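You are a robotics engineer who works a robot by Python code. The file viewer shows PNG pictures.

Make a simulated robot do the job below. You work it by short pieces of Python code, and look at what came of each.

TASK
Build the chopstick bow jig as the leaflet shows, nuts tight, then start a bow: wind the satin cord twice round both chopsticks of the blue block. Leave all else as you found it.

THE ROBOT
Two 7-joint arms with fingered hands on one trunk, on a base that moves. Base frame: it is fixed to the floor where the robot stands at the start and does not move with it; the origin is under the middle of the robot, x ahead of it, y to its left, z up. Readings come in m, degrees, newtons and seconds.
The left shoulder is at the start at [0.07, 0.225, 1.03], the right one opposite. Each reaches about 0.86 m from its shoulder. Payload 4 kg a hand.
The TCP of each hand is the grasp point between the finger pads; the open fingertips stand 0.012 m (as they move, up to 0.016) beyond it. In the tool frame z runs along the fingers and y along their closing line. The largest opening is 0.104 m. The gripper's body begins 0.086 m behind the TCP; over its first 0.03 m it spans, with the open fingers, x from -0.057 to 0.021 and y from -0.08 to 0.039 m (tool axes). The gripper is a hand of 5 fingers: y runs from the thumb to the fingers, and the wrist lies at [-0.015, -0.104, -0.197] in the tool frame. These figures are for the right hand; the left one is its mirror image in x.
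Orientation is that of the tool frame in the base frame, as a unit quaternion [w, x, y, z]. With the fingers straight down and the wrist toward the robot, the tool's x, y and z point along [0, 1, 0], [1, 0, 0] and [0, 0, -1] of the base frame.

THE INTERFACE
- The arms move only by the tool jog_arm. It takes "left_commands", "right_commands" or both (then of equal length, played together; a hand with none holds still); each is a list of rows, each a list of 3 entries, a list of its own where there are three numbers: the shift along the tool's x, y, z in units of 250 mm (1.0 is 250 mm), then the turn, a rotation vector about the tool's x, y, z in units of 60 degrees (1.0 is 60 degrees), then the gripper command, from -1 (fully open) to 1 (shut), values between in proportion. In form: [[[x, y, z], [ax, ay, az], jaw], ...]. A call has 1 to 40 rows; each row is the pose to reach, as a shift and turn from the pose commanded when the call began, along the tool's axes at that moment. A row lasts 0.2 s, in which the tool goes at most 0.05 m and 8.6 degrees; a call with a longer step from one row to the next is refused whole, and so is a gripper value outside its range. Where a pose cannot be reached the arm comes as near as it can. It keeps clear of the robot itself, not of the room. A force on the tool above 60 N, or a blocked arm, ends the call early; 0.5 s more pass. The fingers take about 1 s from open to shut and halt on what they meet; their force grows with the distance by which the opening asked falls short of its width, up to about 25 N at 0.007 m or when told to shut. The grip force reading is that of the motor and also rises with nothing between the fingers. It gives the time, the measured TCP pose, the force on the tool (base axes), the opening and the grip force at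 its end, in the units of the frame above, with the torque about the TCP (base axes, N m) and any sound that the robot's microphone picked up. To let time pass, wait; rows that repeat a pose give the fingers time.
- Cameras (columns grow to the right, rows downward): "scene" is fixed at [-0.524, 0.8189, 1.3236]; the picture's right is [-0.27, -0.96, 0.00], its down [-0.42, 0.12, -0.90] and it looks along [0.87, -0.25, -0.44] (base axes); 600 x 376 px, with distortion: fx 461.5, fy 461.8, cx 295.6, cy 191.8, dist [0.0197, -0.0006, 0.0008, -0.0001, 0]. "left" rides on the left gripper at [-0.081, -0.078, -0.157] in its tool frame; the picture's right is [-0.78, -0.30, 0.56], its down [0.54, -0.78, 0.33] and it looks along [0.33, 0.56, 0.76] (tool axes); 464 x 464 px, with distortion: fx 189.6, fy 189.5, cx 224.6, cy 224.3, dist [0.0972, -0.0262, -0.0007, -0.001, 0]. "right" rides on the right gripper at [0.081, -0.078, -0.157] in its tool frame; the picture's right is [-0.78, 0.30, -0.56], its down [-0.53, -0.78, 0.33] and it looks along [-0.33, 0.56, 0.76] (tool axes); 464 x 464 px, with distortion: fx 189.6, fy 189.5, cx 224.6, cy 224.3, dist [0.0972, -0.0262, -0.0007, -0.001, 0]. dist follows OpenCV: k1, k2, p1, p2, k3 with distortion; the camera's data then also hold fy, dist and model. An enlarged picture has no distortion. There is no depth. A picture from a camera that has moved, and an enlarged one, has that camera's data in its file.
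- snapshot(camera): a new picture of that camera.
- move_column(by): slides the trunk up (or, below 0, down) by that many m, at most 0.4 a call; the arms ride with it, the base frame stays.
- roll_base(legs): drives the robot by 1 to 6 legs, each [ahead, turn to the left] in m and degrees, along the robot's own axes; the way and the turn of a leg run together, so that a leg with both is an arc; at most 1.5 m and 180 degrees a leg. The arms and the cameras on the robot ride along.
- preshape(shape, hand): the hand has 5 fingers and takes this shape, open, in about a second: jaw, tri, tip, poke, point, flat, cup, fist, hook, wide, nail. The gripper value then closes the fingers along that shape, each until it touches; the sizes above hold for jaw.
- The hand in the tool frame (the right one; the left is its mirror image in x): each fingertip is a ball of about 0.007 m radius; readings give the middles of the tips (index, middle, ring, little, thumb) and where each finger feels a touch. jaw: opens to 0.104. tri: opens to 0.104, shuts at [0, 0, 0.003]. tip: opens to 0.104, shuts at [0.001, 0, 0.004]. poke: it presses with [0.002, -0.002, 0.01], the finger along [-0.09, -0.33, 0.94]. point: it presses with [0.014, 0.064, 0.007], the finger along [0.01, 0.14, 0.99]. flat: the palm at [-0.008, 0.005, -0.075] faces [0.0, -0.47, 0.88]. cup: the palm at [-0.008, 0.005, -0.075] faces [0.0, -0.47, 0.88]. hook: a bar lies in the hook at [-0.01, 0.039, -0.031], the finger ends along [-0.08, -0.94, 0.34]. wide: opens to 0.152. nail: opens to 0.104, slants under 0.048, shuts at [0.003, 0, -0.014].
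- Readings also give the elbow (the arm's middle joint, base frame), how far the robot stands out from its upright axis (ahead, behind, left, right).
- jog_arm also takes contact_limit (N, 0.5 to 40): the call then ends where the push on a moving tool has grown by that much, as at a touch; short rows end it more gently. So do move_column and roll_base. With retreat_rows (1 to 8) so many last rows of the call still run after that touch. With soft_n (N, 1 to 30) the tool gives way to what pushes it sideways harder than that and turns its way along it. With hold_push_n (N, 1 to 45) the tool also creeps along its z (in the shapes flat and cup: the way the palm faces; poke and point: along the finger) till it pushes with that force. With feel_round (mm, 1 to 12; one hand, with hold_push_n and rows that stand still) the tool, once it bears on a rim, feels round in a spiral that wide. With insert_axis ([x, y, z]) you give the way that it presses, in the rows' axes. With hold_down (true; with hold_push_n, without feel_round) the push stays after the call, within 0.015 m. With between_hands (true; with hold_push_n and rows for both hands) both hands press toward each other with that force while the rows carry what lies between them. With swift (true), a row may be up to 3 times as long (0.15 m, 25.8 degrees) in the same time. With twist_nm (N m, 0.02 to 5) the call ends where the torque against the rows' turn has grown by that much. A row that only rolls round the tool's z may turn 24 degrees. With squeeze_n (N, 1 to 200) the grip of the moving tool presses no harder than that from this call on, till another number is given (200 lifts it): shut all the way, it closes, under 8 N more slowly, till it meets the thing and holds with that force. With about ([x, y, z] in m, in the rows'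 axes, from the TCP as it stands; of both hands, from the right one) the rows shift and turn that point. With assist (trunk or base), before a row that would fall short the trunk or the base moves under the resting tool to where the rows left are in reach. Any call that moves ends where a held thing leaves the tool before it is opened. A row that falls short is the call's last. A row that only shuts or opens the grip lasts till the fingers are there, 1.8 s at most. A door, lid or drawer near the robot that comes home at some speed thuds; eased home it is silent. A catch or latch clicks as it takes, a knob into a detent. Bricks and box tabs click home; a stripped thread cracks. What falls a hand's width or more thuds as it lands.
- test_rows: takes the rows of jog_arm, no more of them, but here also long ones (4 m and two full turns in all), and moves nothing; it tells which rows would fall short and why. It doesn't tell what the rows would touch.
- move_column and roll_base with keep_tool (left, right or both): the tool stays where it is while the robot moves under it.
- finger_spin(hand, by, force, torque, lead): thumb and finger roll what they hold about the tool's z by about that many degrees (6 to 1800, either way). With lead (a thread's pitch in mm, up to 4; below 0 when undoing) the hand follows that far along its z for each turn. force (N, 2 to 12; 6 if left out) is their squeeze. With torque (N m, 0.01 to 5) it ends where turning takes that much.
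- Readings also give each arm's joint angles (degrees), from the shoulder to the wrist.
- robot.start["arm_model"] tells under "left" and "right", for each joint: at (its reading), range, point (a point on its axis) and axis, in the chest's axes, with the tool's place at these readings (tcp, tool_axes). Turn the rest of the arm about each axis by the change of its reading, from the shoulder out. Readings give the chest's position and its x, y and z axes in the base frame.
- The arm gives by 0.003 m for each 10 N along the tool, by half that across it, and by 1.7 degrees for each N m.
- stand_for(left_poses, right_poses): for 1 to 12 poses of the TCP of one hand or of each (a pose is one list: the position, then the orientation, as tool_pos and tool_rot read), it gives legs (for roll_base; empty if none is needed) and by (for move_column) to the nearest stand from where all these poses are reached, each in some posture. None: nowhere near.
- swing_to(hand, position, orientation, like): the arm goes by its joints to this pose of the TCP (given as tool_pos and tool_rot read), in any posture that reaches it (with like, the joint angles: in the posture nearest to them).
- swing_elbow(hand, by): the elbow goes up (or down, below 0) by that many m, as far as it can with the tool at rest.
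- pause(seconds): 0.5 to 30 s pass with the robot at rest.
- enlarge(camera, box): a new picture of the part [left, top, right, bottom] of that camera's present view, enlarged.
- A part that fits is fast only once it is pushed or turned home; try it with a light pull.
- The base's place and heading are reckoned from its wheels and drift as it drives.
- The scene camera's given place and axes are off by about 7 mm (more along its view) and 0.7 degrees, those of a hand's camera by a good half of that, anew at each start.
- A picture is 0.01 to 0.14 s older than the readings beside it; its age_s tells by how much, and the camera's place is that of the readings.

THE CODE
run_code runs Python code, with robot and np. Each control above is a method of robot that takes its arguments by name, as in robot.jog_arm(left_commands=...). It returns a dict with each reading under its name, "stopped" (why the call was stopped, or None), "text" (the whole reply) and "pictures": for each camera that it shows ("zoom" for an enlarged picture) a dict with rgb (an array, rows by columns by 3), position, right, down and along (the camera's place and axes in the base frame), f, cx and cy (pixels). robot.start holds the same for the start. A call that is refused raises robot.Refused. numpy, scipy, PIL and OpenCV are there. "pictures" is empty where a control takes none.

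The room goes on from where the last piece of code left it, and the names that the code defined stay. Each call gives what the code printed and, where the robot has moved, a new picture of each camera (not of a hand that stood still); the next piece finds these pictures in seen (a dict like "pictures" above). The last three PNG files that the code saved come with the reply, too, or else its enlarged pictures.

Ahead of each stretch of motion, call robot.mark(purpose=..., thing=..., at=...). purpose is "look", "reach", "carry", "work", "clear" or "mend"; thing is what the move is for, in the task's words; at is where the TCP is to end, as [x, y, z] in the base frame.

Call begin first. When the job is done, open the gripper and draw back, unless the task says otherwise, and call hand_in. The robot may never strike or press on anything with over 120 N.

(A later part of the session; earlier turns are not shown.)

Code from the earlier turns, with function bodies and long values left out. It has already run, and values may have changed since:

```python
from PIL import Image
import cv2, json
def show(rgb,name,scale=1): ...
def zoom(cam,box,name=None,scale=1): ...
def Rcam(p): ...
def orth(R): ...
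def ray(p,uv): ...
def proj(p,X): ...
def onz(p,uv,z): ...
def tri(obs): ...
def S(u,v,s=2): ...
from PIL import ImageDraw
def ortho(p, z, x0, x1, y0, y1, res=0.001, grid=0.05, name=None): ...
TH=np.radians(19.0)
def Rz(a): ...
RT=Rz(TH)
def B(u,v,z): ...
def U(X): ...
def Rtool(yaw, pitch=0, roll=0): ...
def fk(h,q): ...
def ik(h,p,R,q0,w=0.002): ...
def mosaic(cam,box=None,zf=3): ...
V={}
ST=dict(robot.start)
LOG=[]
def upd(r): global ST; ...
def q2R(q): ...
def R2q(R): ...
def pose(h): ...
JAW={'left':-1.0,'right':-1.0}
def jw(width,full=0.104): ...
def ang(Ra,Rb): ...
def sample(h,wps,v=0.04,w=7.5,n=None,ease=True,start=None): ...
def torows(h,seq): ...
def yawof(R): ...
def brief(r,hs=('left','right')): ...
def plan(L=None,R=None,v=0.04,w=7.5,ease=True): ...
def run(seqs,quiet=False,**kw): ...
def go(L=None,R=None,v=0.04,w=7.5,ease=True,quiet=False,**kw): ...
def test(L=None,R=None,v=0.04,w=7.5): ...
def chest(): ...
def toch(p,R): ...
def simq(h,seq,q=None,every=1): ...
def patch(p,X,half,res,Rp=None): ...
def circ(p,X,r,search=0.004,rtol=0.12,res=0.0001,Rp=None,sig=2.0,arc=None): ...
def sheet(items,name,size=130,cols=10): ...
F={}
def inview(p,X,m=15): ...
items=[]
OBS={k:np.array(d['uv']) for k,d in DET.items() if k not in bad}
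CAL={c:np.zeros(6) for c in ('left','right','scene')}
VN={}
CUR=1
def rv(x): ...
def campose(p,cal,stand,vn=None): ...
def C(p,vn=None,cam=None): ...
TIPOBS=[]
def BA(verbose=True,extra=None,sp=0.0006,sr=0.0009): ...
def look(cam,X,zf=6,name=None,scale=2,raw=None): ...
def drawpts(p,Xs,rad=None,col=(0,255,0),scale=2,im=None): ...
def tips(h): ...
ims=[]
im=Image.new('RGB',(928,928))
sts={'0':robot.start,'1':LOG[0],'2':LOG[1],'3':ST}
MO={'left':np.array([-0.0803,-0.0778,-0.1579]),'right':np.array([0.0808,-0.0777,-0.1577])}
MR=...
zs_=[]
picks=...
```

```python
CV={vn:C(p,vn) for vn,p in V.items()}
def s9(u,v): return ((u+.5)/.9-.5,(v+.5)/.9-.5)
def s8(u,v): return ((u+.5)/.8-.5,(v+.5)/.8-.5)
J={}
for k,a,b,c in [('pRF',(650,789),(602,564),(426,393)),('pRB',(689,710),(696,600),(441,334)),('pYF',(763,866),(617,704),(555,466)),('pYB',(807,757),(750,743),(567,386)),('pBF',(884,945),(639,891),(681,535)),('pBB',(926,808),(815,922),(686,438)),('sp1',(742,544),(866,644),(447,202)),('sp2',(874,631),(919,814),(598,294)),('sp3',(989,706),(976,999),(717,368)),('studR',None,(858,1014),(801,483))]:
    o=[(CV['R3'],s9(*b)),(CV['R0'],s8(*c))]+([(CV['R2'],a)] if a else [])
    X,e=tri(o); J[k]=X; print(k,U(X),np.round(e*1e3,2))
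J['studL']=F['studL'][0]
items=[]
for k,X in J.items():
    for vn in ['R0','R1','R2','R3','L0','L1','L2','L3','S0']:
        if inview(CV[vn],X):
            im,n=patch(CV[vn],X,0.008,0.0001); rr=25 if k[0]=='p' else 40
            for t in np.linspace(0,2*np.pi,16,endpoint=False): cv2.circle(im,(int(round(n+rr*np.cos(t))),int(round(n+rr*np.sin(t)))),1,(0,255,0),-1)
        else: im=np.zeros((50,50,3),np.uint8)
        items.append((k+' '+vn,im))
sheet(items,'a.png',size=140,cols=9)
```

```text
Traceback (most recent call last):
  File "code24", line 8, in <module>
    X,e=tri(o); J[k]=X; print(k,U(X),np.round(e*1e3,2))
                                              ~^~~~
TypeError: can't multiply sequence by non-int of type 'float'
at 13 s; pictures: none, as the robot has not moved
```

```python
J={}
for k,a,b,c in [('pRF',(650,789),(602,564),(426,393)),('pRB',(689,710),(696,600),(441,334)),('pYF',(763,866),(617,704),(555,466)),('pYB',(807,757),(750,743),(567,386)),('pBF',(884,945),(639,891),(681,535)),('pBB',(926,808),(815,922),(686,438)),('sp1',(742,544),(866,644),(447,202)),('sp2',(874,631),(919,814),(598,294)),('sp3',(989,706),(976,999),(717,368)),('studR',None,(858,1014),(801,483))]:
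    o=[(CV['R3'],s9(*b)),(CV['R0'],s8(*c))]+([(CV['R2'],a)] if a else [])
    X,e=tri(o); J[k]=X; print(k,U(X),np.round(np.array(e)*1e3,2))
J['studL']=F['studL'][0]
def jsheet(J,views,name='a.png'):
    items=[]
    for k,X in J.items():
        for vn in views:
            if inview(CV[vn],X):
                im,n=patch(CV[vn],X,0.008,0.0001); rr=25 if k[0]=='p' else 40
                for t in np.linspace(0,2*np.pi,16,endpoint=False): cv2.circle(im,(int(round(n+rr*np.cos(t))),int(round(n+rr*np.sin(t)))),1,(0,255,0),-1)
            else: im=np.zeros((50,50,3),np.uint8)
            items.append((k+' '+vn,im))
    sheet(items,name,size=140,cols=len(views))
jsheet(J,['R0','R1','R2','R3','L0','L1','L2','L3','S0'])
```

```text
pRF [0.7124 0.0391 0.8172] [0.2  0.21 0.07]
pRB [0.7627 0.0406 0.8164] [0.11 0.31 0.26]
pYF [ 0.7042 -0.0368  0.817 ] [0.14 0.28 0.37]
pYB [ 0.7743 -0.0353  0.8169] [0.2  0.25 0.15]
pBF [ 0.6961 -0.1262  0.8166] [0.29 0.75 0.7 ]
pBB [ 0.7863 -0.1248  0.8166] [0.24 0.37 0.43]
sp1 [0.8794 0.0601 0.8145] [0.28 0.07 0.25]
sp2 [ 0.8813 -0.0454  0.8148] [0.3  0.47 0.46]
sp3 [ 0.8835 -0.1498  0.8146] [0.58 0.89 0.78]
studR [ 0.7493 -0.1965  0.8608] [0.37 0.37]
at 13 s; pictures: a.png
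```

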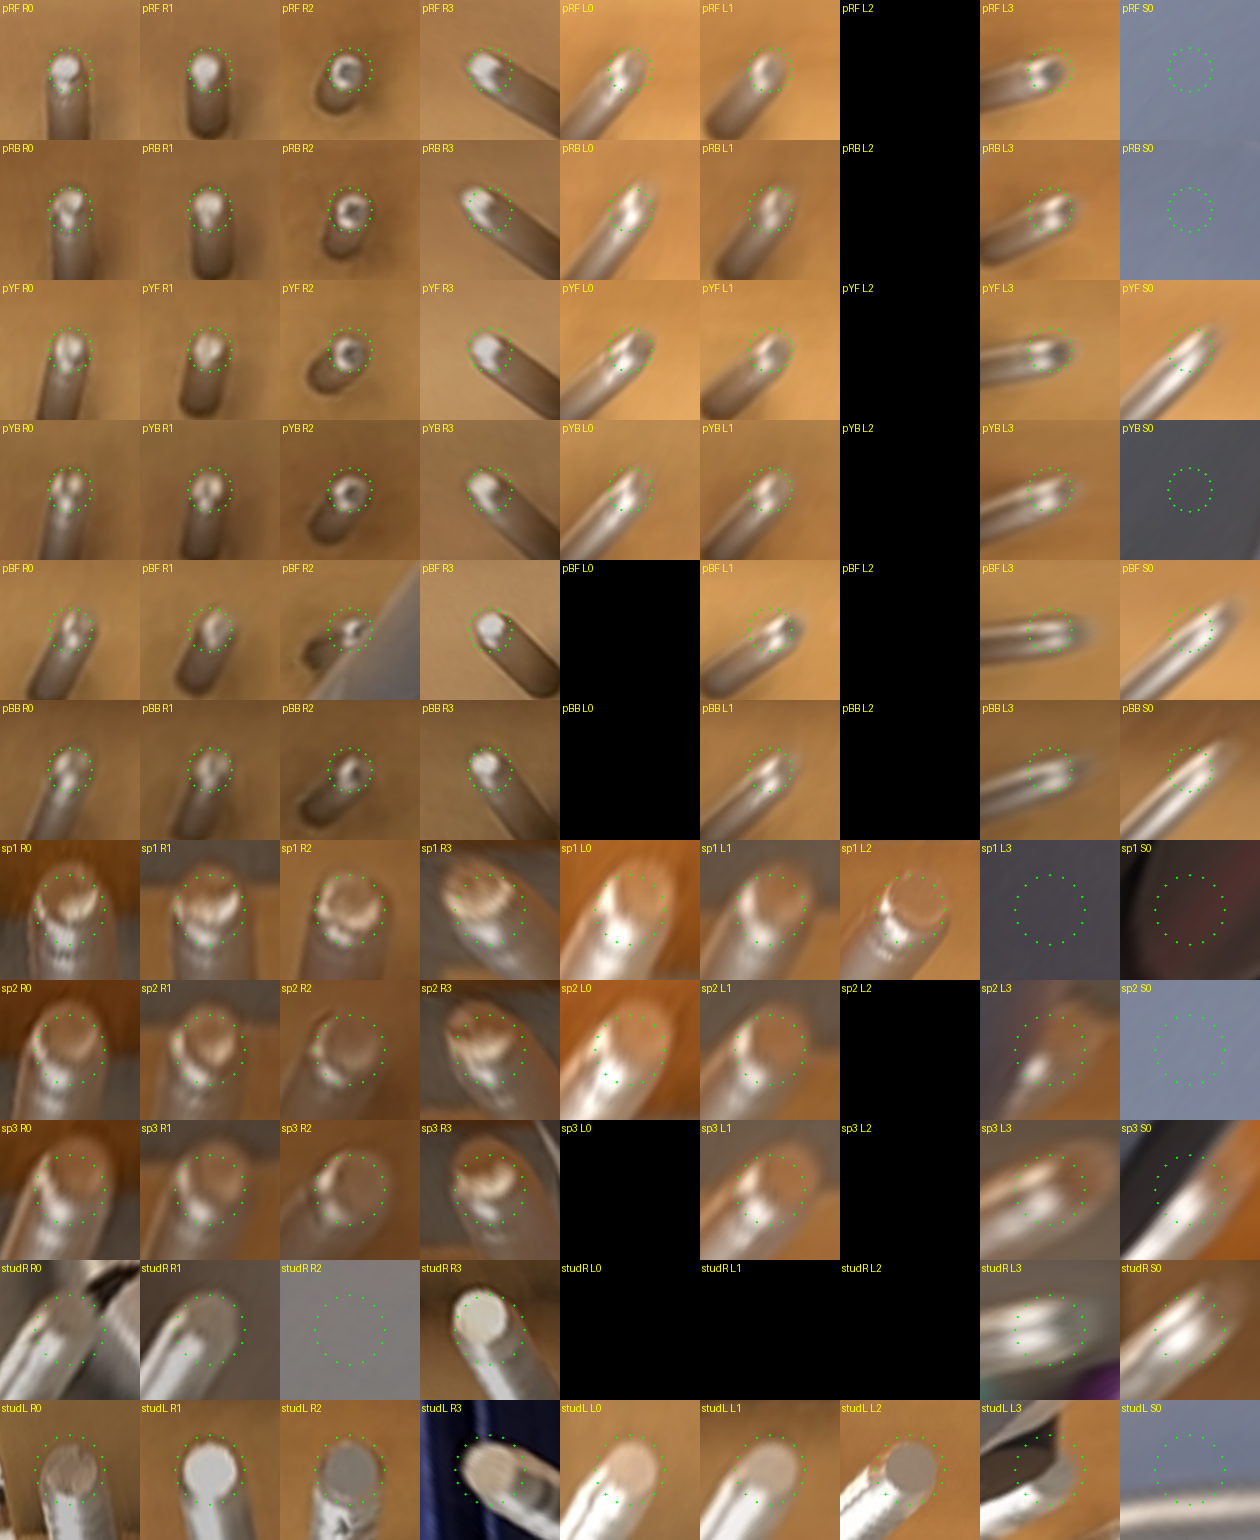

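```python
JO=B(0.7463,-0.0479,0); JY=1.17; RJ=Rz(TH+np.radians(JY))
def JB(a,b,z): return JO+RJ@np.array([a,b,z],float)
def JU(X): return RJ.T@(np.array(X)-JO)
for k,X in J.items(): print(k,JU(X))
def T(*o):
    X,e=tri([(CV[v],uv) for v,uv in o]); return X,np.round(np.array(e)*1e3,1)
for k,o in {'FLtop':[('L3',(779,540)),('R3',s9(476,401)),('R0',s8(231,385))],'FLbot':[('L3',(808,602)),('R3',s9(435,494)),('R0',s8(231,450)),('L2',(1253,664))],
 'FRtop':[('R3',s9(625,1112)),('L3',(589,208)),('R0',s8(779,609))],'fenceLfront':[('L2',(969,354)),('R3',s9(749,479)),('R0',s8(307,179))],'fenceLback':[('L2',(953,346)),('R3',s9(761,484)),('R0',s8(311,173))],'fencefoot':[('L2',(970,399)),('R3',s9(725,510))],'plateBL':[('L2',(766,354)),('R2',(667,468)),('R0',s8(351,159))],
 'redcornerF':[('L2',(1113,713)),('L3',(836,676)),('R2',(354,757))],'redcornerFL':[('L2',(1010,780)),('R2',(276,727))],'redcornerB':[('L2',(824,545)),('R2',(491,544))],
 }.items():
    X,e=T(*o); print(k,JU(X),U(X),e)
ortho(CV['L2'],0.7782,0.28,0.85,0.33,0.85,0.0004,0.05,'a.png')
qa=np.array(ST['left_joint angles']); c,Rc=chest()
for q0 in ([55,45,-61,82,98,-70,-66],[75,50,-85,85,115,-60,-66]):
    q,e=ik('left',*toch(B(0.735,0.19,0.90),Rtool(-85)),np.array(q0,float),w=1e-5); print(np.round(q),e)
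    for t in np.linspace(0,1,9):
        p,R,pt=fk('left',qa+(q-qa)*t); print('  ',np.round(U(Rc@p+c),2),'elbow',np.round(U(Rc@pt[3]+c),2),'wrist',np.round(U(Rc@pt[5]+c),2))
```

```text
pRF [-0.0321  0.0876  0.8172]
pRB [0.0182 0.0882 0.8164]
pYF [-0.0419  0.012   0.817 ]
pYB [0.0282 0.012  0.8169]
pBF [-0.0518 -0.0772  0.8166]
pBB [ 0.0384 -0.0777  0.8166]
sp1 [0.1353 0.1052 0.8145]
sp2 [ 0.1351 -0.0002  0.8148]
sp3 [ 0.1351 -0.1047  0.8146]
studR [-0.0001 -0.1486  0.8608]
studL [0.     0.1481 0.8619]
FLtop [-0.0768  0.1647  0.8118] [0.6662 0.1152 0.8118] [2.1 2.2 1.3]
FLbot [-0.0739  0.1668  0.7608] [0.669  0.1174 0.7608] [0.3 0.4 0.7 0.2]
FRtop [-0.0729 -0.1665  0.8083] [ 0.6768 -0.2159  0.8083] [1.  0.7 1.7]
fenceLfront [0.0629 0.1676 0.8293] [0.8058 0.121  0.8293] [0.2 0.4 0.5]
fenceLback [0.0704 0.1676 0.8292] [0.8133 0.1211 0.8292] [0.2 0.  0.2]
fencefoot [0.0608 0.1671 0.8095] [0.8037 0.1204 0.8095] [0.6 0.6]
plateBL [0.184 0.167 0.773] [0.9268 0.1229 0.773 ] [0.3 0.3 0.2]
redcornerF [-0.0715  0.2147  0.7819] [0.6705 0.1653 0.7819] [0.2 0.1 0.1]
redcornerFL [-0.0725  0.2496  0.7789] [0.6687 0.2001 0.7789] [0.5 0.5]
redcornerB [0.0633 0.2237 0.7821] [0.805  0.1771 0.7821] [0.2 0.2]
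[ 62.  55. -59.  92. 104. -75. -55.] 6.427240535431976e-09
   [0.73 0.19 0.86] elbow [0.51 0.42 1.23] wrist [0.74 0.3  1.06]
   [0.73 0.31 0.9 ] elbow [0.44 0.46 1.26] wrist [0.71 0.39 1.11]
   [0.71 0.39 0.93] elbow [0.38 0.49 1.25] wrist [0.67 0.47 1.13]
   [0.67 0.43 0.92] elbow [0.33 0.51 1.22] wrist [0.63 0.51 1.13]
   [0.65 0.43 0.9 ] elbow [0.31 0.52 1.17] wrist [0.61 0.53 1.1 ]
   [0.66 0.39 0.87] elbow [0.31 0.51 1.12] wrist [0.62 0.51 1.06]
   [0.68 0.33 0.86] elbow [0.35 0.5  1.07] wrist [0.66 0.46 1.04]
   [0.71 0.26 0.87] elbow [0.41 0.48 1.05] wrist [0.7  0.38 1.06]
   [0.74 0.19 0.9 ] elbow [0.47 0.45 1.06] wrist [0.74 0.3  1.1 ]
[ 70.  57. -72.  92. 110. -69. -56.] 1.4490388826290701e-08
   [0.73 0.19 0.86] elbow [0.51 0.42 1.23] wrist [0.74 0.3  1.06]
   [0.73 0.31 0.91] elbow [0.44 0.45 1.26] wrist [0.71 0.4  1.11]
   [0.71 0.4  0.93] elbow [0.38 0.48 1.26] wrist [0.66 0.47 1.14]
   [0.67 0.44 0.92] elbow [0.33 0.51 1.23] wrist [0.62 0.52 1.13]
   [0.66 0.43 0.9 ] elbow [0.3  0.52 1.18] wrist [0.6  0.53 1.09]
   [0.66 0.39 0.87] elbow [0.31 0.51 1.12] wrist [0.62 0.51 1.06]
   [0.68 0.32 0.86] elbow [0.35 0.5  1.08] wrist [0.66 0.46 1.04]
   [0.71 0.25 0.87] elbow [0.41 0.48 1.07] wrist [0.7  0.38 1.05]
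   [0.74 0.19 0.9 ] elbow [0.47 0.45 1.09] wrist [0.74 0.3  1.1 ]
at 13 s; pictures: a.png
```

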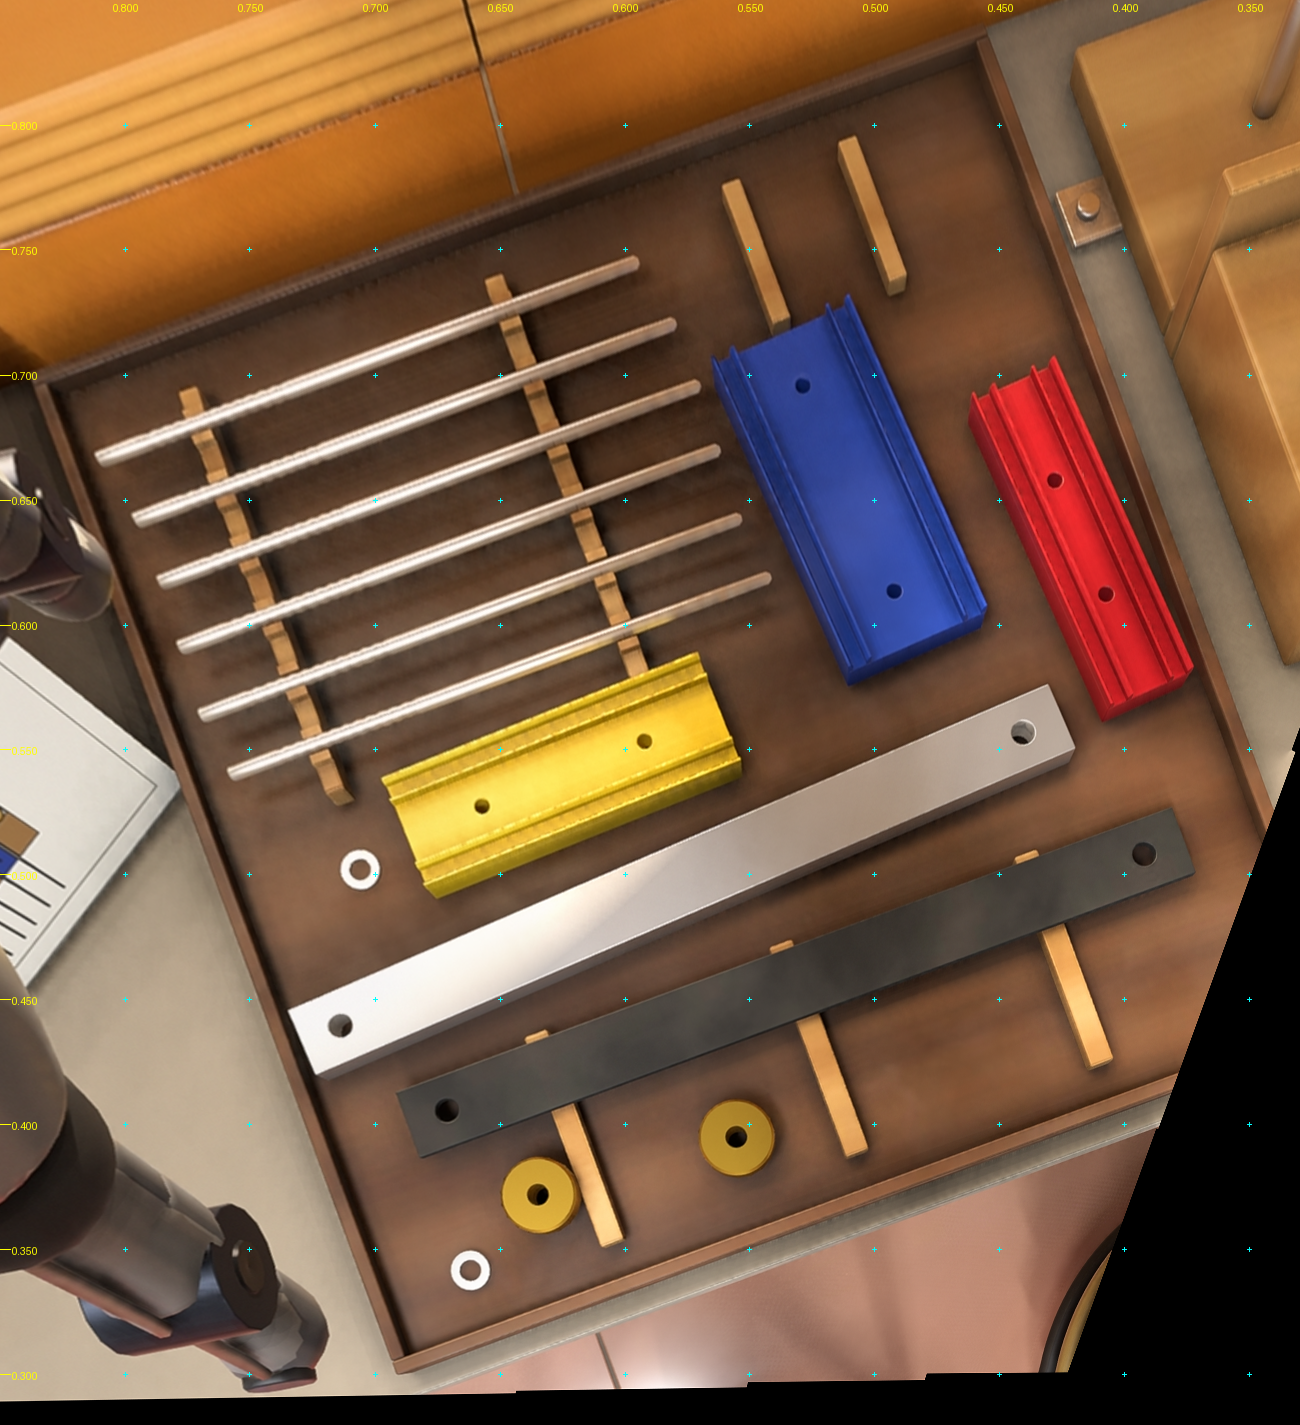

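```python
def mid_yaw(a,b):
    d=U(a)-U(b); return (a+b)/2,np.degrees(np.arctan2(d[1],d[0]))
yc,yy=mid_yaw(F['yelL'][0],F['yelR'][0]); yy-=90; print(U(yc),yy)
pY=yc.copy(); pY[2]=0.875
for q0 in ([22,79,-44,107,50,-41,39],[10,60,-20,105,60,-55,20],[0,50,0,105,60,-60,10]):
    q,e=ik('left',*toch(pY,Rtool(yy)),np.array(q0,float),w=1e-5); print(np.round(q),e)
    for t in np.linspace(0,1,7):
        p,R,pt=fk('left',qa+(q-qa)*t); print('  ',np.round(U(Rc@p+c),2),'elbow',np.round(U(Rc@pt[3]+c),2),'wrist',np.round(U(Rc@pt[5]+c),2))
```

```text
[0.7147 0.4148 0.7782] 2.7132949725426414
[ 27.  86. -38. 108.  64. -47.  32.] 1.1245438448710471e-10
   [0.73 0.19 0.86] elbow [0.51 0.42 1.23] wrist [0.74 0.3  1.06]
   [0.73 0.31 0.89] elbow [0.45 0.45 1.26] wrist [0.71 0.37 1.1 ]
   [0.7  0.4  0.91] elbow [0.39 0.48 1.27] wrist [0.67 0.43 1.13]
   [0.67 0.45 0.91] elbow [0.34 0.5  1.25] wrist [0.63 0.47 1.13]
   [0.66 0.47 0.9 ] elbow [0.31 0.51 1.21] wrist [0.6  0.48 1.11]
   [0.68 0.46 0.88] elbow [0.3  0.52 1.17] wrist [0.6  0.46 1.09]
   [0.71 0.41 0.88] elbow [0.32 0.51 1.13] wrist [0.61 0.42 1.07]
[  2.  74.  -4. 108.  60. -59.  25.] 1.2070410882787397e-08
   [0.73 0.19 0.86] elbow [0.51 0.42 1.23] wrist [0.74 0.3  1.06]
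   [0.72 0.29 0.89] elbow [0.45 0.45 1.24] wrist [0.71 0.37 1.1 ]
   [0.7  0.37 0.9 ] elbow [0.4  0.48 1.24] wrist [0.67 0.42 1.12]
   [0.68 0.42 0.9 ] elbow [0.35 0.5  1.21] wrist [0.64 0.45 1.12]
   [0.67 0.44 0.89] elbow [0.31 0.51 1.17] wrist [0.61 0.46 1.11]
   [0.68 0.44 0.88] elbow [0.3  0.51 1.12] wrist [0.6  0.45 1.09]
   [0.71 0.41 0.88] elbow [0.31 0.5  1.06] wrist [0.61 0.42 1.07]
[  1.  67.   2. 108.  57. -65.  20.] 2.60578891381489e-09
   [0.73 0.19 0.86] elbow [0.51 0.42 1.23] wrist [0.74 0.3  1.06]
   [0.72 0.29 0.89] elbow [0.45 0.46 1.24] wrist [0.71 0.37 1.1 ]
   [0.7  0.37 0.9 ] elbow [0.39 0.49 1.23] wrist [0.67 0.42 1.12]
   [0.68 0.42 0.9 ] elbow [0.34 0.51 1.2 ] wrist [0.63 0.46 1.12]
   [0.67 0.44 0.89] elbow [0.31 0.52 1.14] wrist [0.61 0.47 1.1 ]
   [0.68 0.44 0.88] elbow [0.3  0.51 1.08] wrist [0.6  0.46 1.09]
   [0.71 0.41 0.88] elbow [0.31 0.49 1.02] wrist [0.61 0.42 1.07]
at 13 s; pictures: none, as the robot has not moved
```

```python
q,e=ik('left',*toch(pY,Rtool(yy)),np.array([5,60,-5,105,60,-62,15.]),w=1e-5); print(np.round(q))
robot.mark(purpose='reach',thing='yellow block',at=list(yc))
r=upd(robot.swing_to(hand='left',position=list(pY),orientation=R2q(Rtool(yy)),like=list(q))); brief(r,['left'])
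V['L4']=mosaic('left',[150,30,464,400],4); V['L4']['stand']=1; V['L4']['tool']=pose('left')
show(V['L4']['rgb'],'a.png',0.9)
```

```text
[  1.  71.  -0. 108.  58. -62.  22.]
left uvz [0.7149 0.4148 0.8748] yaw 2.76 z-axis [-0.001  0.002 -1.   ] F [0.2, 0.3, 0.7] T [0.02, -0.03, 0.01] w 0.0598 g 0.0 q [1.2, 70.6, -0.2, 107.8, 58.2, -62.2, 22.6]
at 16 s; pictures: scene, left, a.png
```

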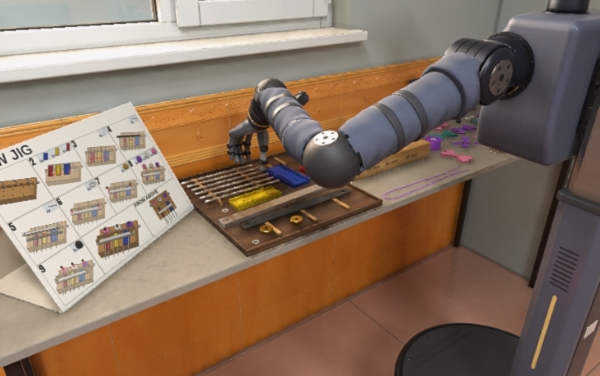

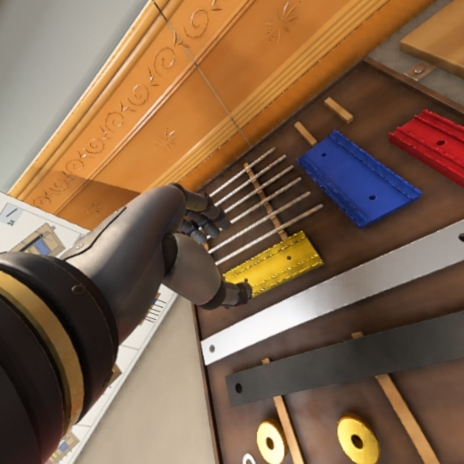

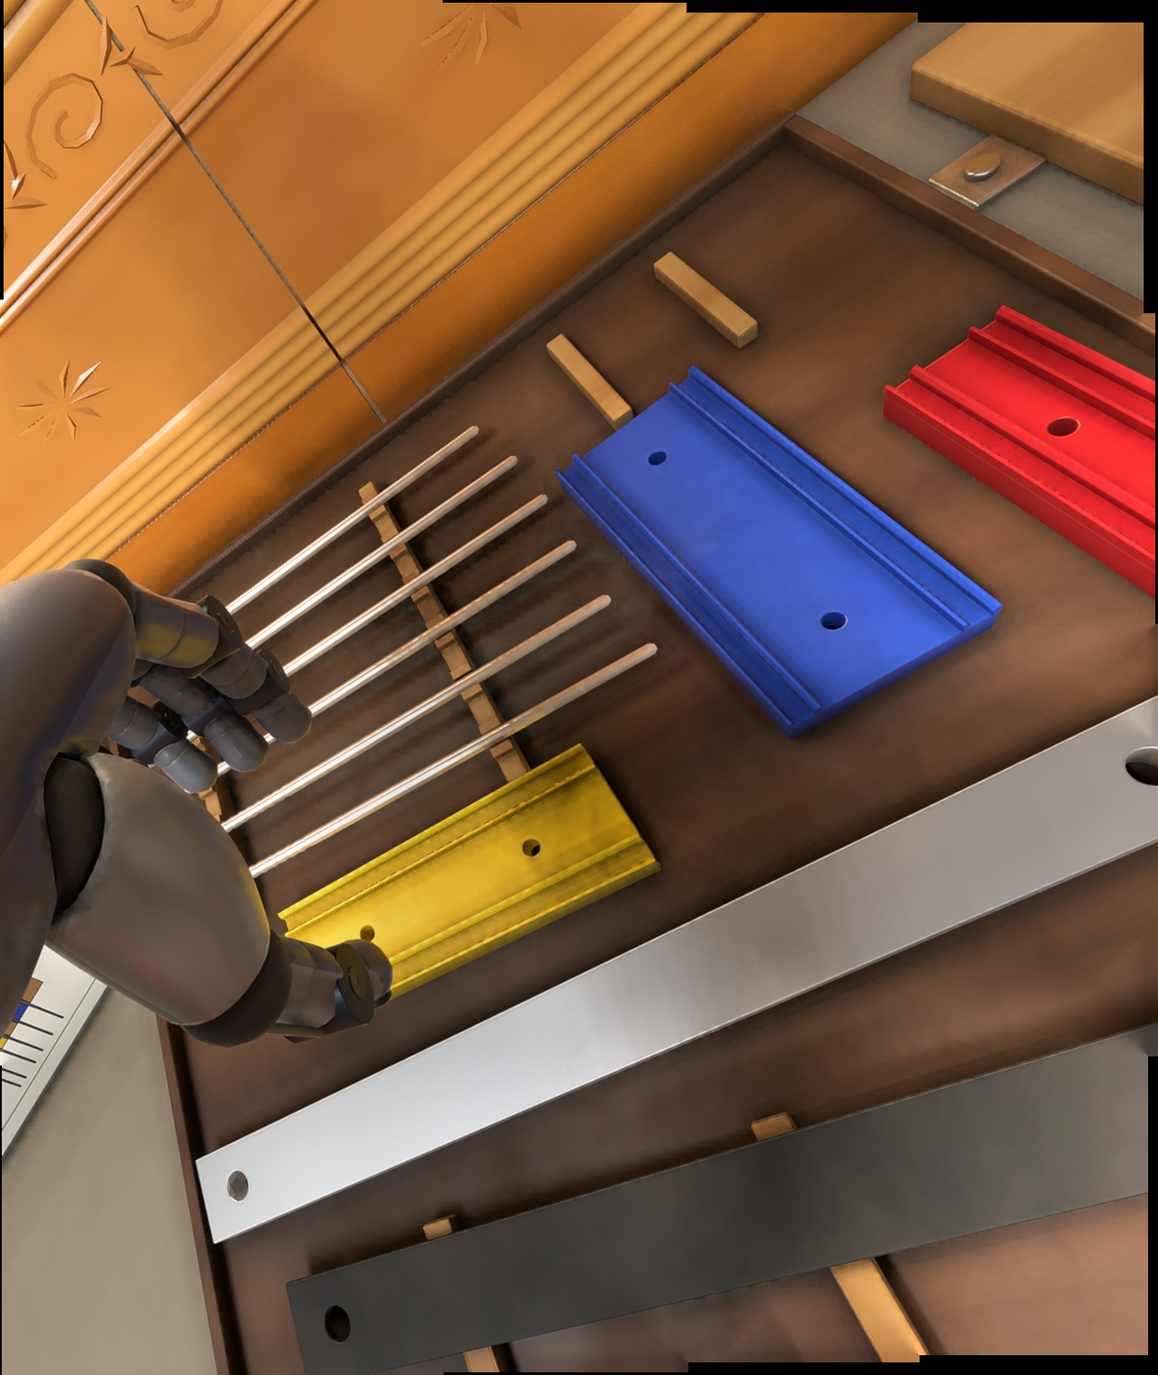

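```python
def addview(vn,keys,search=0.003,show_=True):
    items=[]; cp=C(V[vn])
    for k in keys:
        X,r_=F[k]
        if inview(cp,X):
            d=circ(cp,X,r_,search=search); OBS[(k,vn)]=np.array(d['uv']); items.append((k+' %.1f'%(d['r']*1e3),d['vis'])); print(k,np.round(U(d['X']-X)*1e3,2),round(d['r']*1e3,2),round(d['s'],2))
    if show_ and items: sheet(items,'c.png',size=160,cols=min(8,len(items)))
for k in ('barR','barL','stripL','stripR'): F[k][1]=0.0045
addview('L4',['redB','blueB','blueF','yelR','barL','stripL'])
BA(verbose=False); print({c:(np.round(np.degrees(CAL[c][:3]),2),np.round(CAL[c][3:]*1e3,1)) for c in CAL})
CV={vn:C(p,vn) for vn,p in V.items()}
for k in F: print(k,U(F[k][0]))
tipsL2=[(591,804),(553,773),(523,735),(497,702),(468,672),(433,650)]
tipsL4=[s9(*p) for p in [(653,649),(607,600),(573,545),(545,499),(513,460),(476,430)]]
tipsR2=[(169,450),(202,412),(247,379),(285,350),(317,320),(340,286)]
tipsR3=[s9(*p) for p in [(561,245),(600,266),(644,291),(682,314),(717,333),(752,347)]]
thL2=[(191,1073),(169,1039),(154,998),(140,962),(125,929),(102,903)]
thS1=[(181,404),(148,382),(123,357),(99,335),(73,314),(37,295)]
STK=[]
for i in range(6):
    a,e=T(('L2',tipsL2[i]),('L4',tipsL4[i]),('R2',tipsR2[i]),('R3',tipsR3[i])); b,e2=T(('L2',thL2[i]),('S1',thS1[i])); STK.append((b,a)); print(i,U(b),U(a),np.linalg.norm(a-b),e,e2)
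z=look('right',pose('left')[0]+[0,0,0.04],6,'b.png',2)
```

```text
redB [-0.08 -0.8   0.  ] 3.0 1.07
blueB [-0.09 -0.59  0.  ] 2.99 0.92
blueF [-0.05 -0.68  0.  ] 3.0 1.11
yelR [-0.02 -0.47  0.  ] 3.07 1.08
barL [-0.14 -0.23  0.  ] 4.77 1.06
stripL [-0.29 -0.11  0.  ] 4.72 0.98
{'left': (array([-0.24,  0.08, -0.41]), array([-2.4,  3.3, -3.6])), 'right': (array([-0.19,  0.42,  0.02]), array([0.1, 1.3, 2.8])), 'scene': (array([-0.69,  0.06, -0.22]), array([-2.3, -5.6, -2.9]))}
redB [0.7615 0.1906 0.7783]
redF [0.7118 0.1862 0.7783]
blueB [0.8301 0.2734 0.7784]
blueF [0.7406 0.2657 0.7783]
barR [0.6697 0.2361 0.7798]
stripR [0.6082 0.2063 0.78  ]
studL [0.7433 0.1    0.8619]
yelR [0.7165 0.3796 0.7783]
yelL [0.7131 0.4495 0.7782]
barL [0.6481 0.5312 0.7795]
stripL [0.6024 0.502  0.7797]
nutR [0.5542 0.3964 0.7828]
nutL [0.5582 0.4781 0.7829]
washB [0.7095 0.5061 0.7693]
washF [0.5404 0.517  0.7692]
purple [ 0.7265 -0.2936  0.7896]
pink [ 0.7977 -0.294   0.792 ]
0 [0.7548 0.5384 0.7829] [0.7593 0.3122 0.7829] 0.22629654924269954 [0.6 0.4 0.7 0.5] [0. 0.]
1 [0.7799 0.542  0.7837] [0.7853 0.3157 0.7822] 0.2263542111393646 [0.4 0.3 0.5 0.1] [0. 0.]
2 [0.8086 0.5408 0.7834] [0.8137 0.3147 0.7825] 0.22611993550017417 [0.6 0.3 0.6 0.5] [0.1 0.1]
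3 [0.8357 0.5402 0.7828] [0.84   0.3139 0.7825] 0.22638252378562196 [0.8 0.4 0.7 0.5] [0.1 0.1]
4 [0.8627 0.5409 0.7825] [0.8666 0.3153 0.7827] 0.2256133875131737 [0.4 0.2 0.8 0.4] [0.3 0.3]
5 [0.8889 0.5473 0.7835] [0.8942 0.321  0.7826] 0.22631865129530296 [0.8 0.5 0.7 0.7] [0.1 0.1]
at 16 s; pictures: c.png, b.png
```

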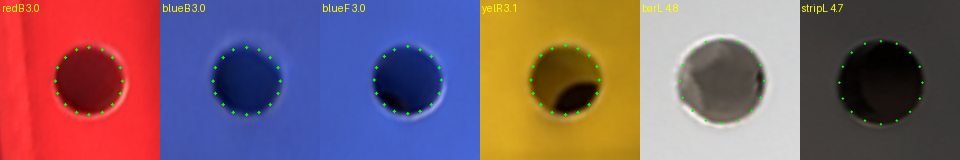

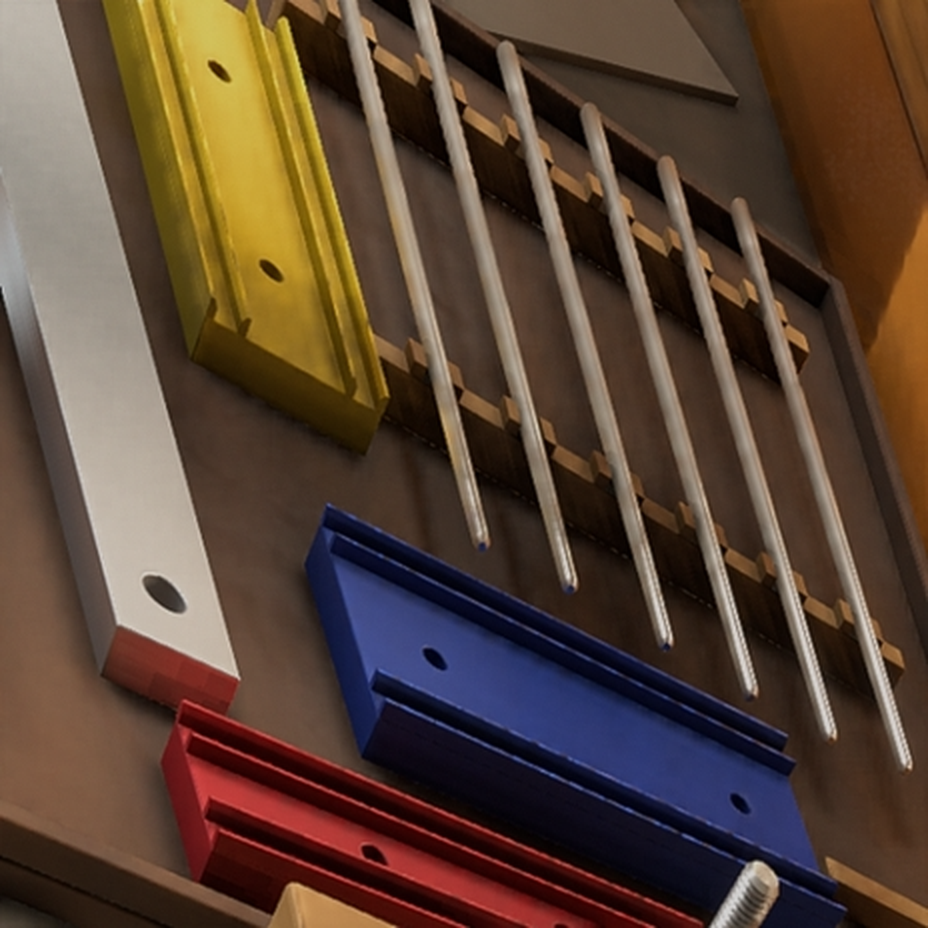

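```python
robot.mark(purpose='reach',thing='yellow block',at=list(yc))
r=upd(robot.preshape(shape='tri',hand='left')); JAW['left']=-1; print(ST['left_fingertips'],ST['left_width'])
yc,yy=mid_yaw(F['yelL'][0],F['yelR'][0]); yy-=90; Ry=Rtool(yy)
pg=yc-0.001*Ry[:,1]; pg[2]=0.802
r=go([(pg+[0,0,0.02],Ry,jw(0.050),0.014),(pg,Ry,jw(0.050),0.012)]); print(ST['left_fingertips'])
z=look('right',pose('left')[0]+[0,0,0.02],6,'a.png',2)
z=look('scene',pose('left')[0]+[0,0,0.02],6,'b.png',2)
z=look('left',pose('left')[0],3,'c.png',2)
```

```text
[[-0.009, 0.0568, 0.004], [0.0095, 0.0588, 0.004], [0.0257, -0.0066, -0.0531], [0.0367, -0.0086, -0.0548], [0.0, -0.059, 0.0025]] 0.103
left uvz [0.7127 0.4155 0.8019] yaw 2.70 z-axis [-0.002 -0.001 -1.   ] F [0.0, -0.3, -0.4] T [0.02, 0.0, -0.01] w 0.048 g 0.0 q [-1.7, 64.5, -4.5, 103.4, 51.4, -55.0, 20.8]
  > left joints allow a turn about the tool's z of: [180.0, -90.0]
[[-0.0086, 0.031, 0.0039], [0.0085, 0.031, 0.0032], [0.025, -0.0071, -0.0557], [0.0365, -0.0085, -0.0613], [-0.0002, -0.031, 0.0025]]
at 18 s; pictures: scene, left, a.png, b.png, c.png
```

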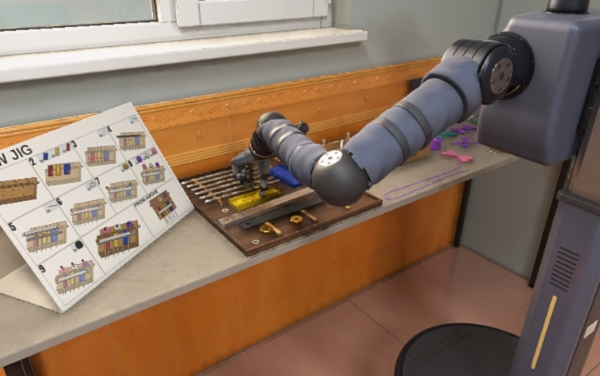

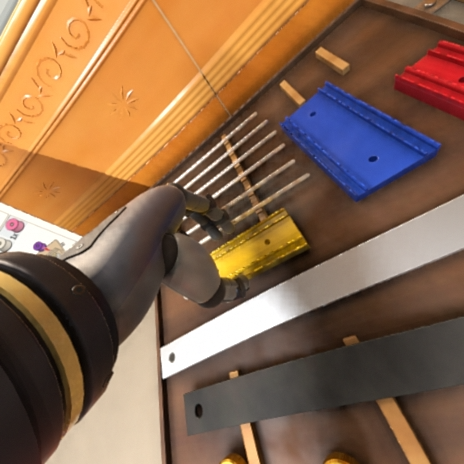

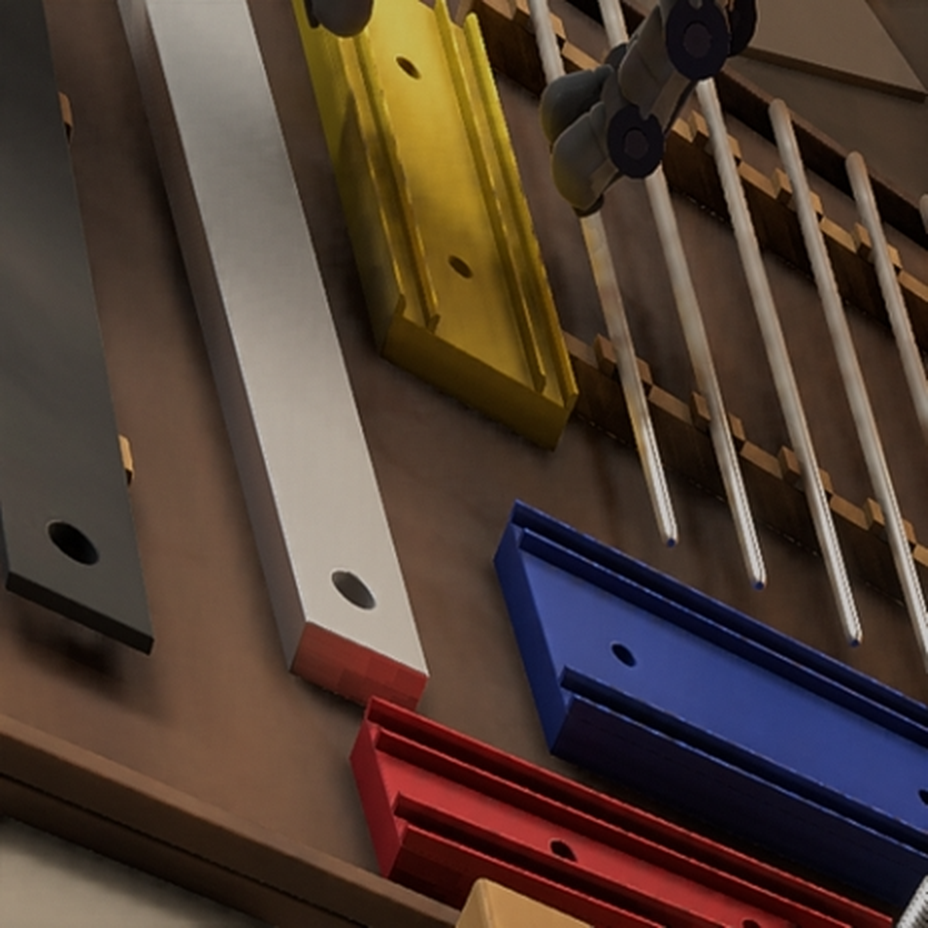

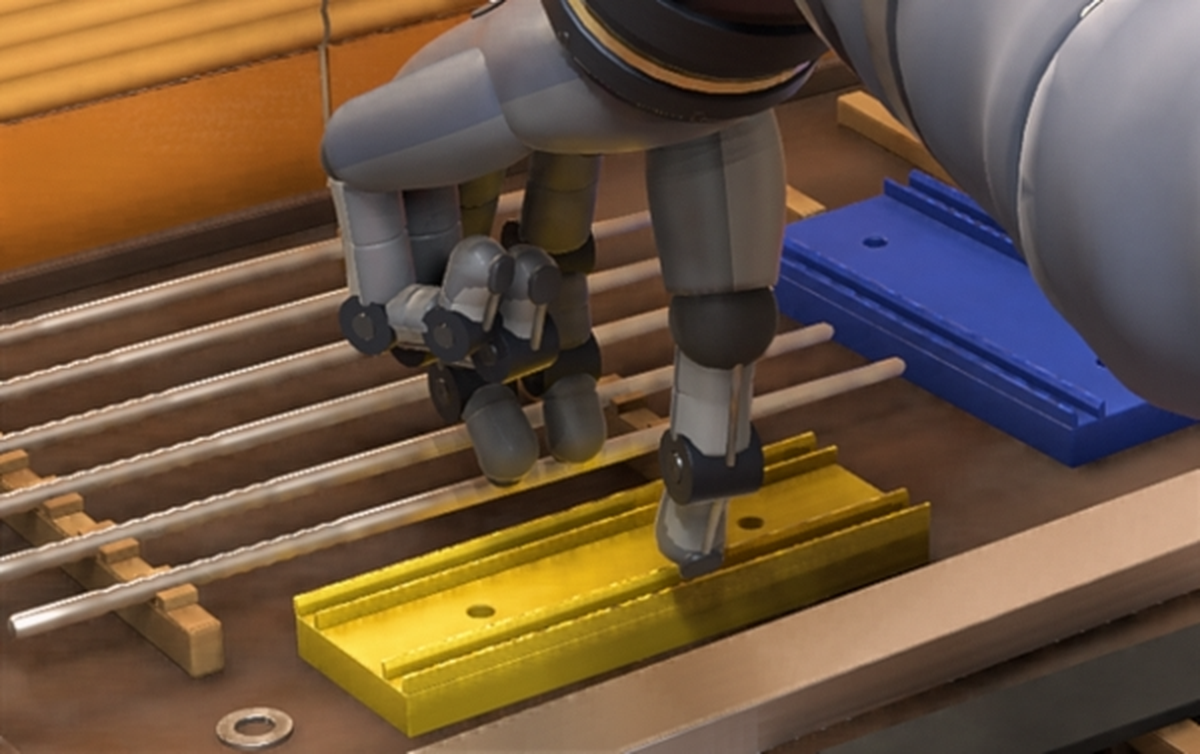

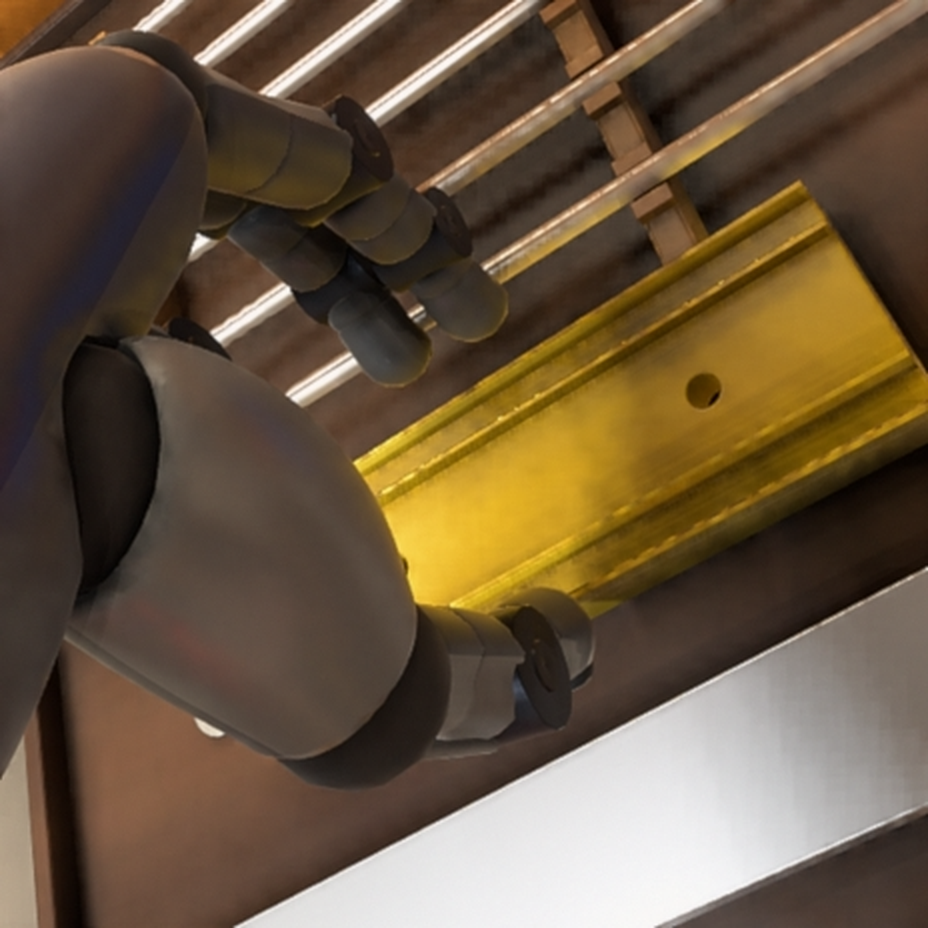

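```python
def topview(p,Xc,ha,hb,res=0.0002,Rp=None,name=None,grid=0.01,marks=(),ret=False):
    Rp=RT if Rp is None else Rp
    a=np.arange(ha,-ha,-res); b=np.arange(hb,-hb,-res); Bv,A=np.meshgrid(b,a)
    P=Xc+A.reshape(-1,1)*Rp[:,0]+Bv.reshape(-1,1)*Rp[:,1]; uv=proj(p,P).astype(np.float32)
    arr=cv2.remap(np.asarray(p['rgb']).astype(np.uint8),uv[:,0].reshape(A.shape),uv[:,1].reshape(A.shape),cv2.INTER_CUBIC)
    if ret: return arr,a,b
    im=Image.fromarray(arr); d=ImageDraw.Draw(im)
    for x in np.arange(np.ceil(-ha/grid)*grid,ha,grid):
        v=(ha-x)/res; d.text((1,v-5),'%.0f'%(x*1e3),fill=(0,255,255))
        for y in np.arange(np.ceil(-hb/grid)*grid,hb,grid):
            u=(hb-y)/res; d.line([(u-2,v),(u+2,v)],fill=(0,255,255)); d.line([(u,v-2),(u,v+2)],fill=(0,255,255))
    for y in np.arange(np.ceil(-hb/grid)*grid,hb,grid): d.text(((hb-y)/res-8,1),'%.0f'%(y*1e3),fill=(0,255,255))
    for X,rr in marks:
        e=Rp.T@(X-Xc); u,v=(hb-e[1])/res,(ha-e[0])/res; d.ellipse([u-rr/res,v-rr/res,u+rr/res,v+rr/res],outline=(0,255,0))
    if name: im.save(name)
    return im
def newview(vn,cam,box,zf):
    p=mosaic(cam,box,zf); p['stand']=CUR; V[vn]=p
    if cam!='scene': p['tool']=pose(cam)
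    return C(p)
cp=newview('L5','left',[205,140,425,300],5)
addview('L5',['yelR','blueB','blueF'],show_=False)
Rp=Rz(TH+np.radians(yy))
topview(cp,np.r_[yc[:2],0.7822],0.06,0.085,0.00015,Rp,'a.png',marks=[(t,0.007) for t in tips('left')])
```

```text
yelR [ 1.07 -0.93  0.  ] 3.14 0.92
blueF [ 1.14 -0.76  0.  ] 3.04 1.07
at 18 s; pictures: a.png
```

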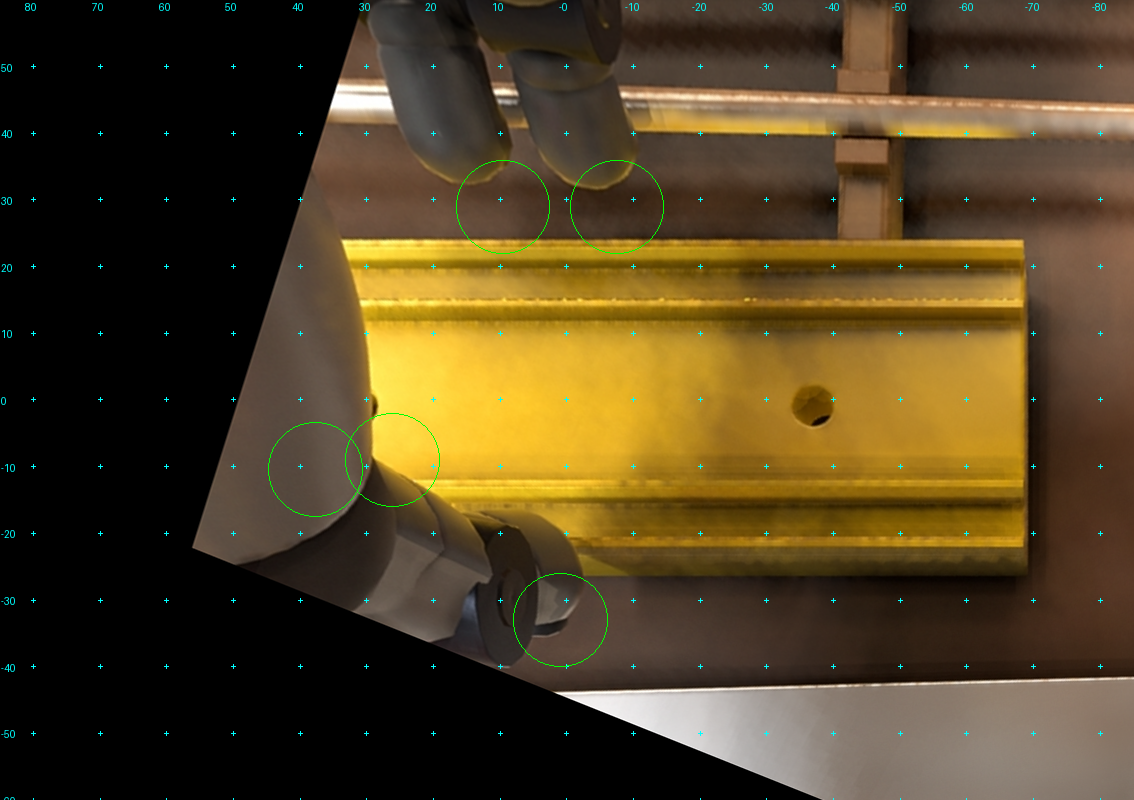

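```python
def Ct(p,tool=None):
    h=p['cam']; o,R=tool if tool is not None else p.get('tool',pose(h))
    Rc_=R@MR[h]; q=dict(p); pos=o+R@MO[h]+Rc_@CAL[h][3:]; Rc_=Rc_@rv(CAL[h][:3])
    q.update(position=pos,right=Rc_[:,0],down=Rc_[:,1],along=Rc_[:,2]); return q
ct=Ct(V['L5'])
for k in ['yelR','blueF']:
    d=circ(ct,F[k][0],0.003); print(k,U(d['X']-F[k][0])*1e3,d['r'])
print(U(ct['position']-cp['position'])*1e3)
BA(verbose=False); print({c:(np.round(np.degrees(CAL[c][:3]),2),np.round(CAL[c][3:]*1e3,1)) for c in CAL}); print({v:np.round(VN[v][3:]*1e3,1) for v in VN}); print(U(F['yelR'][0]),U(F['washB'][0]))
```

```text
yelR [-0.3647  0.3354  0.    ] 0.0031281848215741394
blueF [-0.3485  0.6712  0.    ] 0.0030354922955864367
[-0.7893  1.7508 -0.0745]
{'left': (array([-0.18,  0.1 , -0.39]), array([-2.6,  3.7, -3.3])), 'right': (array([-0.22,  0.45,  0.04]), array([0. , 1.2, 2.9])), 'scene': (array([-0.66,  0.11, -0.21]), array([-3.5, -4.7, -3.2]))}
{'L0': array([ 0.1, -0.5,  0.2]), 'L1': array([-0.3,  0.3, -0.1]), 'L2': array([ 0.3, -0.2,  0.2]), 'L3': array([-0. ,  0.1, -0.1]), 'R0': array([-0.2,  0.3,  0.6]), 'R1': array([ 0.5, -0.2,  0.2]), 'R2': array([ 0.3, -0.2, -0.2]), 'R3': array([-0.3,  0. , -0.5]), 'L4': array([ 0.4,  0.1, -0.2]), 'L5': array([-0.7,  0.2,  0. ])}
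[0.717  0.3795 0.7777] [0.7102 0.5062 0.7688]
at 18 s; pictures: none, as the robot has not moved
```

```python
p,R=pose('left'); pg=p+0.0016*Ry[:,1]; pg[2]=0.7812
r=go([(np.r_[pg[:2],0.796],Ry,None),(pg,Ry,None)],v=0.005,contact_limit=4)
if not r['stopped']:
    p,R=pose('left'); r=run({'left':[(p,R,1.0)]}); print(ST['left_fingertips'])
    cp=newview('L6','left',[205,170,425,330],5); show(V['L6']['rgb'],'a.png')
```

```text
left uvz [0.7152 0.4139 0.7875] yaw 2.76 z-axis [ 0.003  0.002 -1.   ] F [-2.3, -1.6, 1.4] T [0.07, -0.07, -0.01] w 0.0485 g 0.1 q [-1.2, 62.9, -5.8, 101.9, 49.9, -53.8, 20.2]
  > left_touch: [-, [0.0088, 0.0423, 0.0043], -, -, -]
  > left joints allow a turn about the tool's z of: [170.0, -90.0]
  > stopped in row 6 (left hand): the force on the tool changed by as much as was asked; the commanded pose now lies on the row's line, as far along as the tool got
STOPPED stopped in row 6 (left hand): the force on the tool changed by as much as was asked; the commanded pose now lies on the row's line, as far along as the tool got
at 20 s; pictures: scene, left
```

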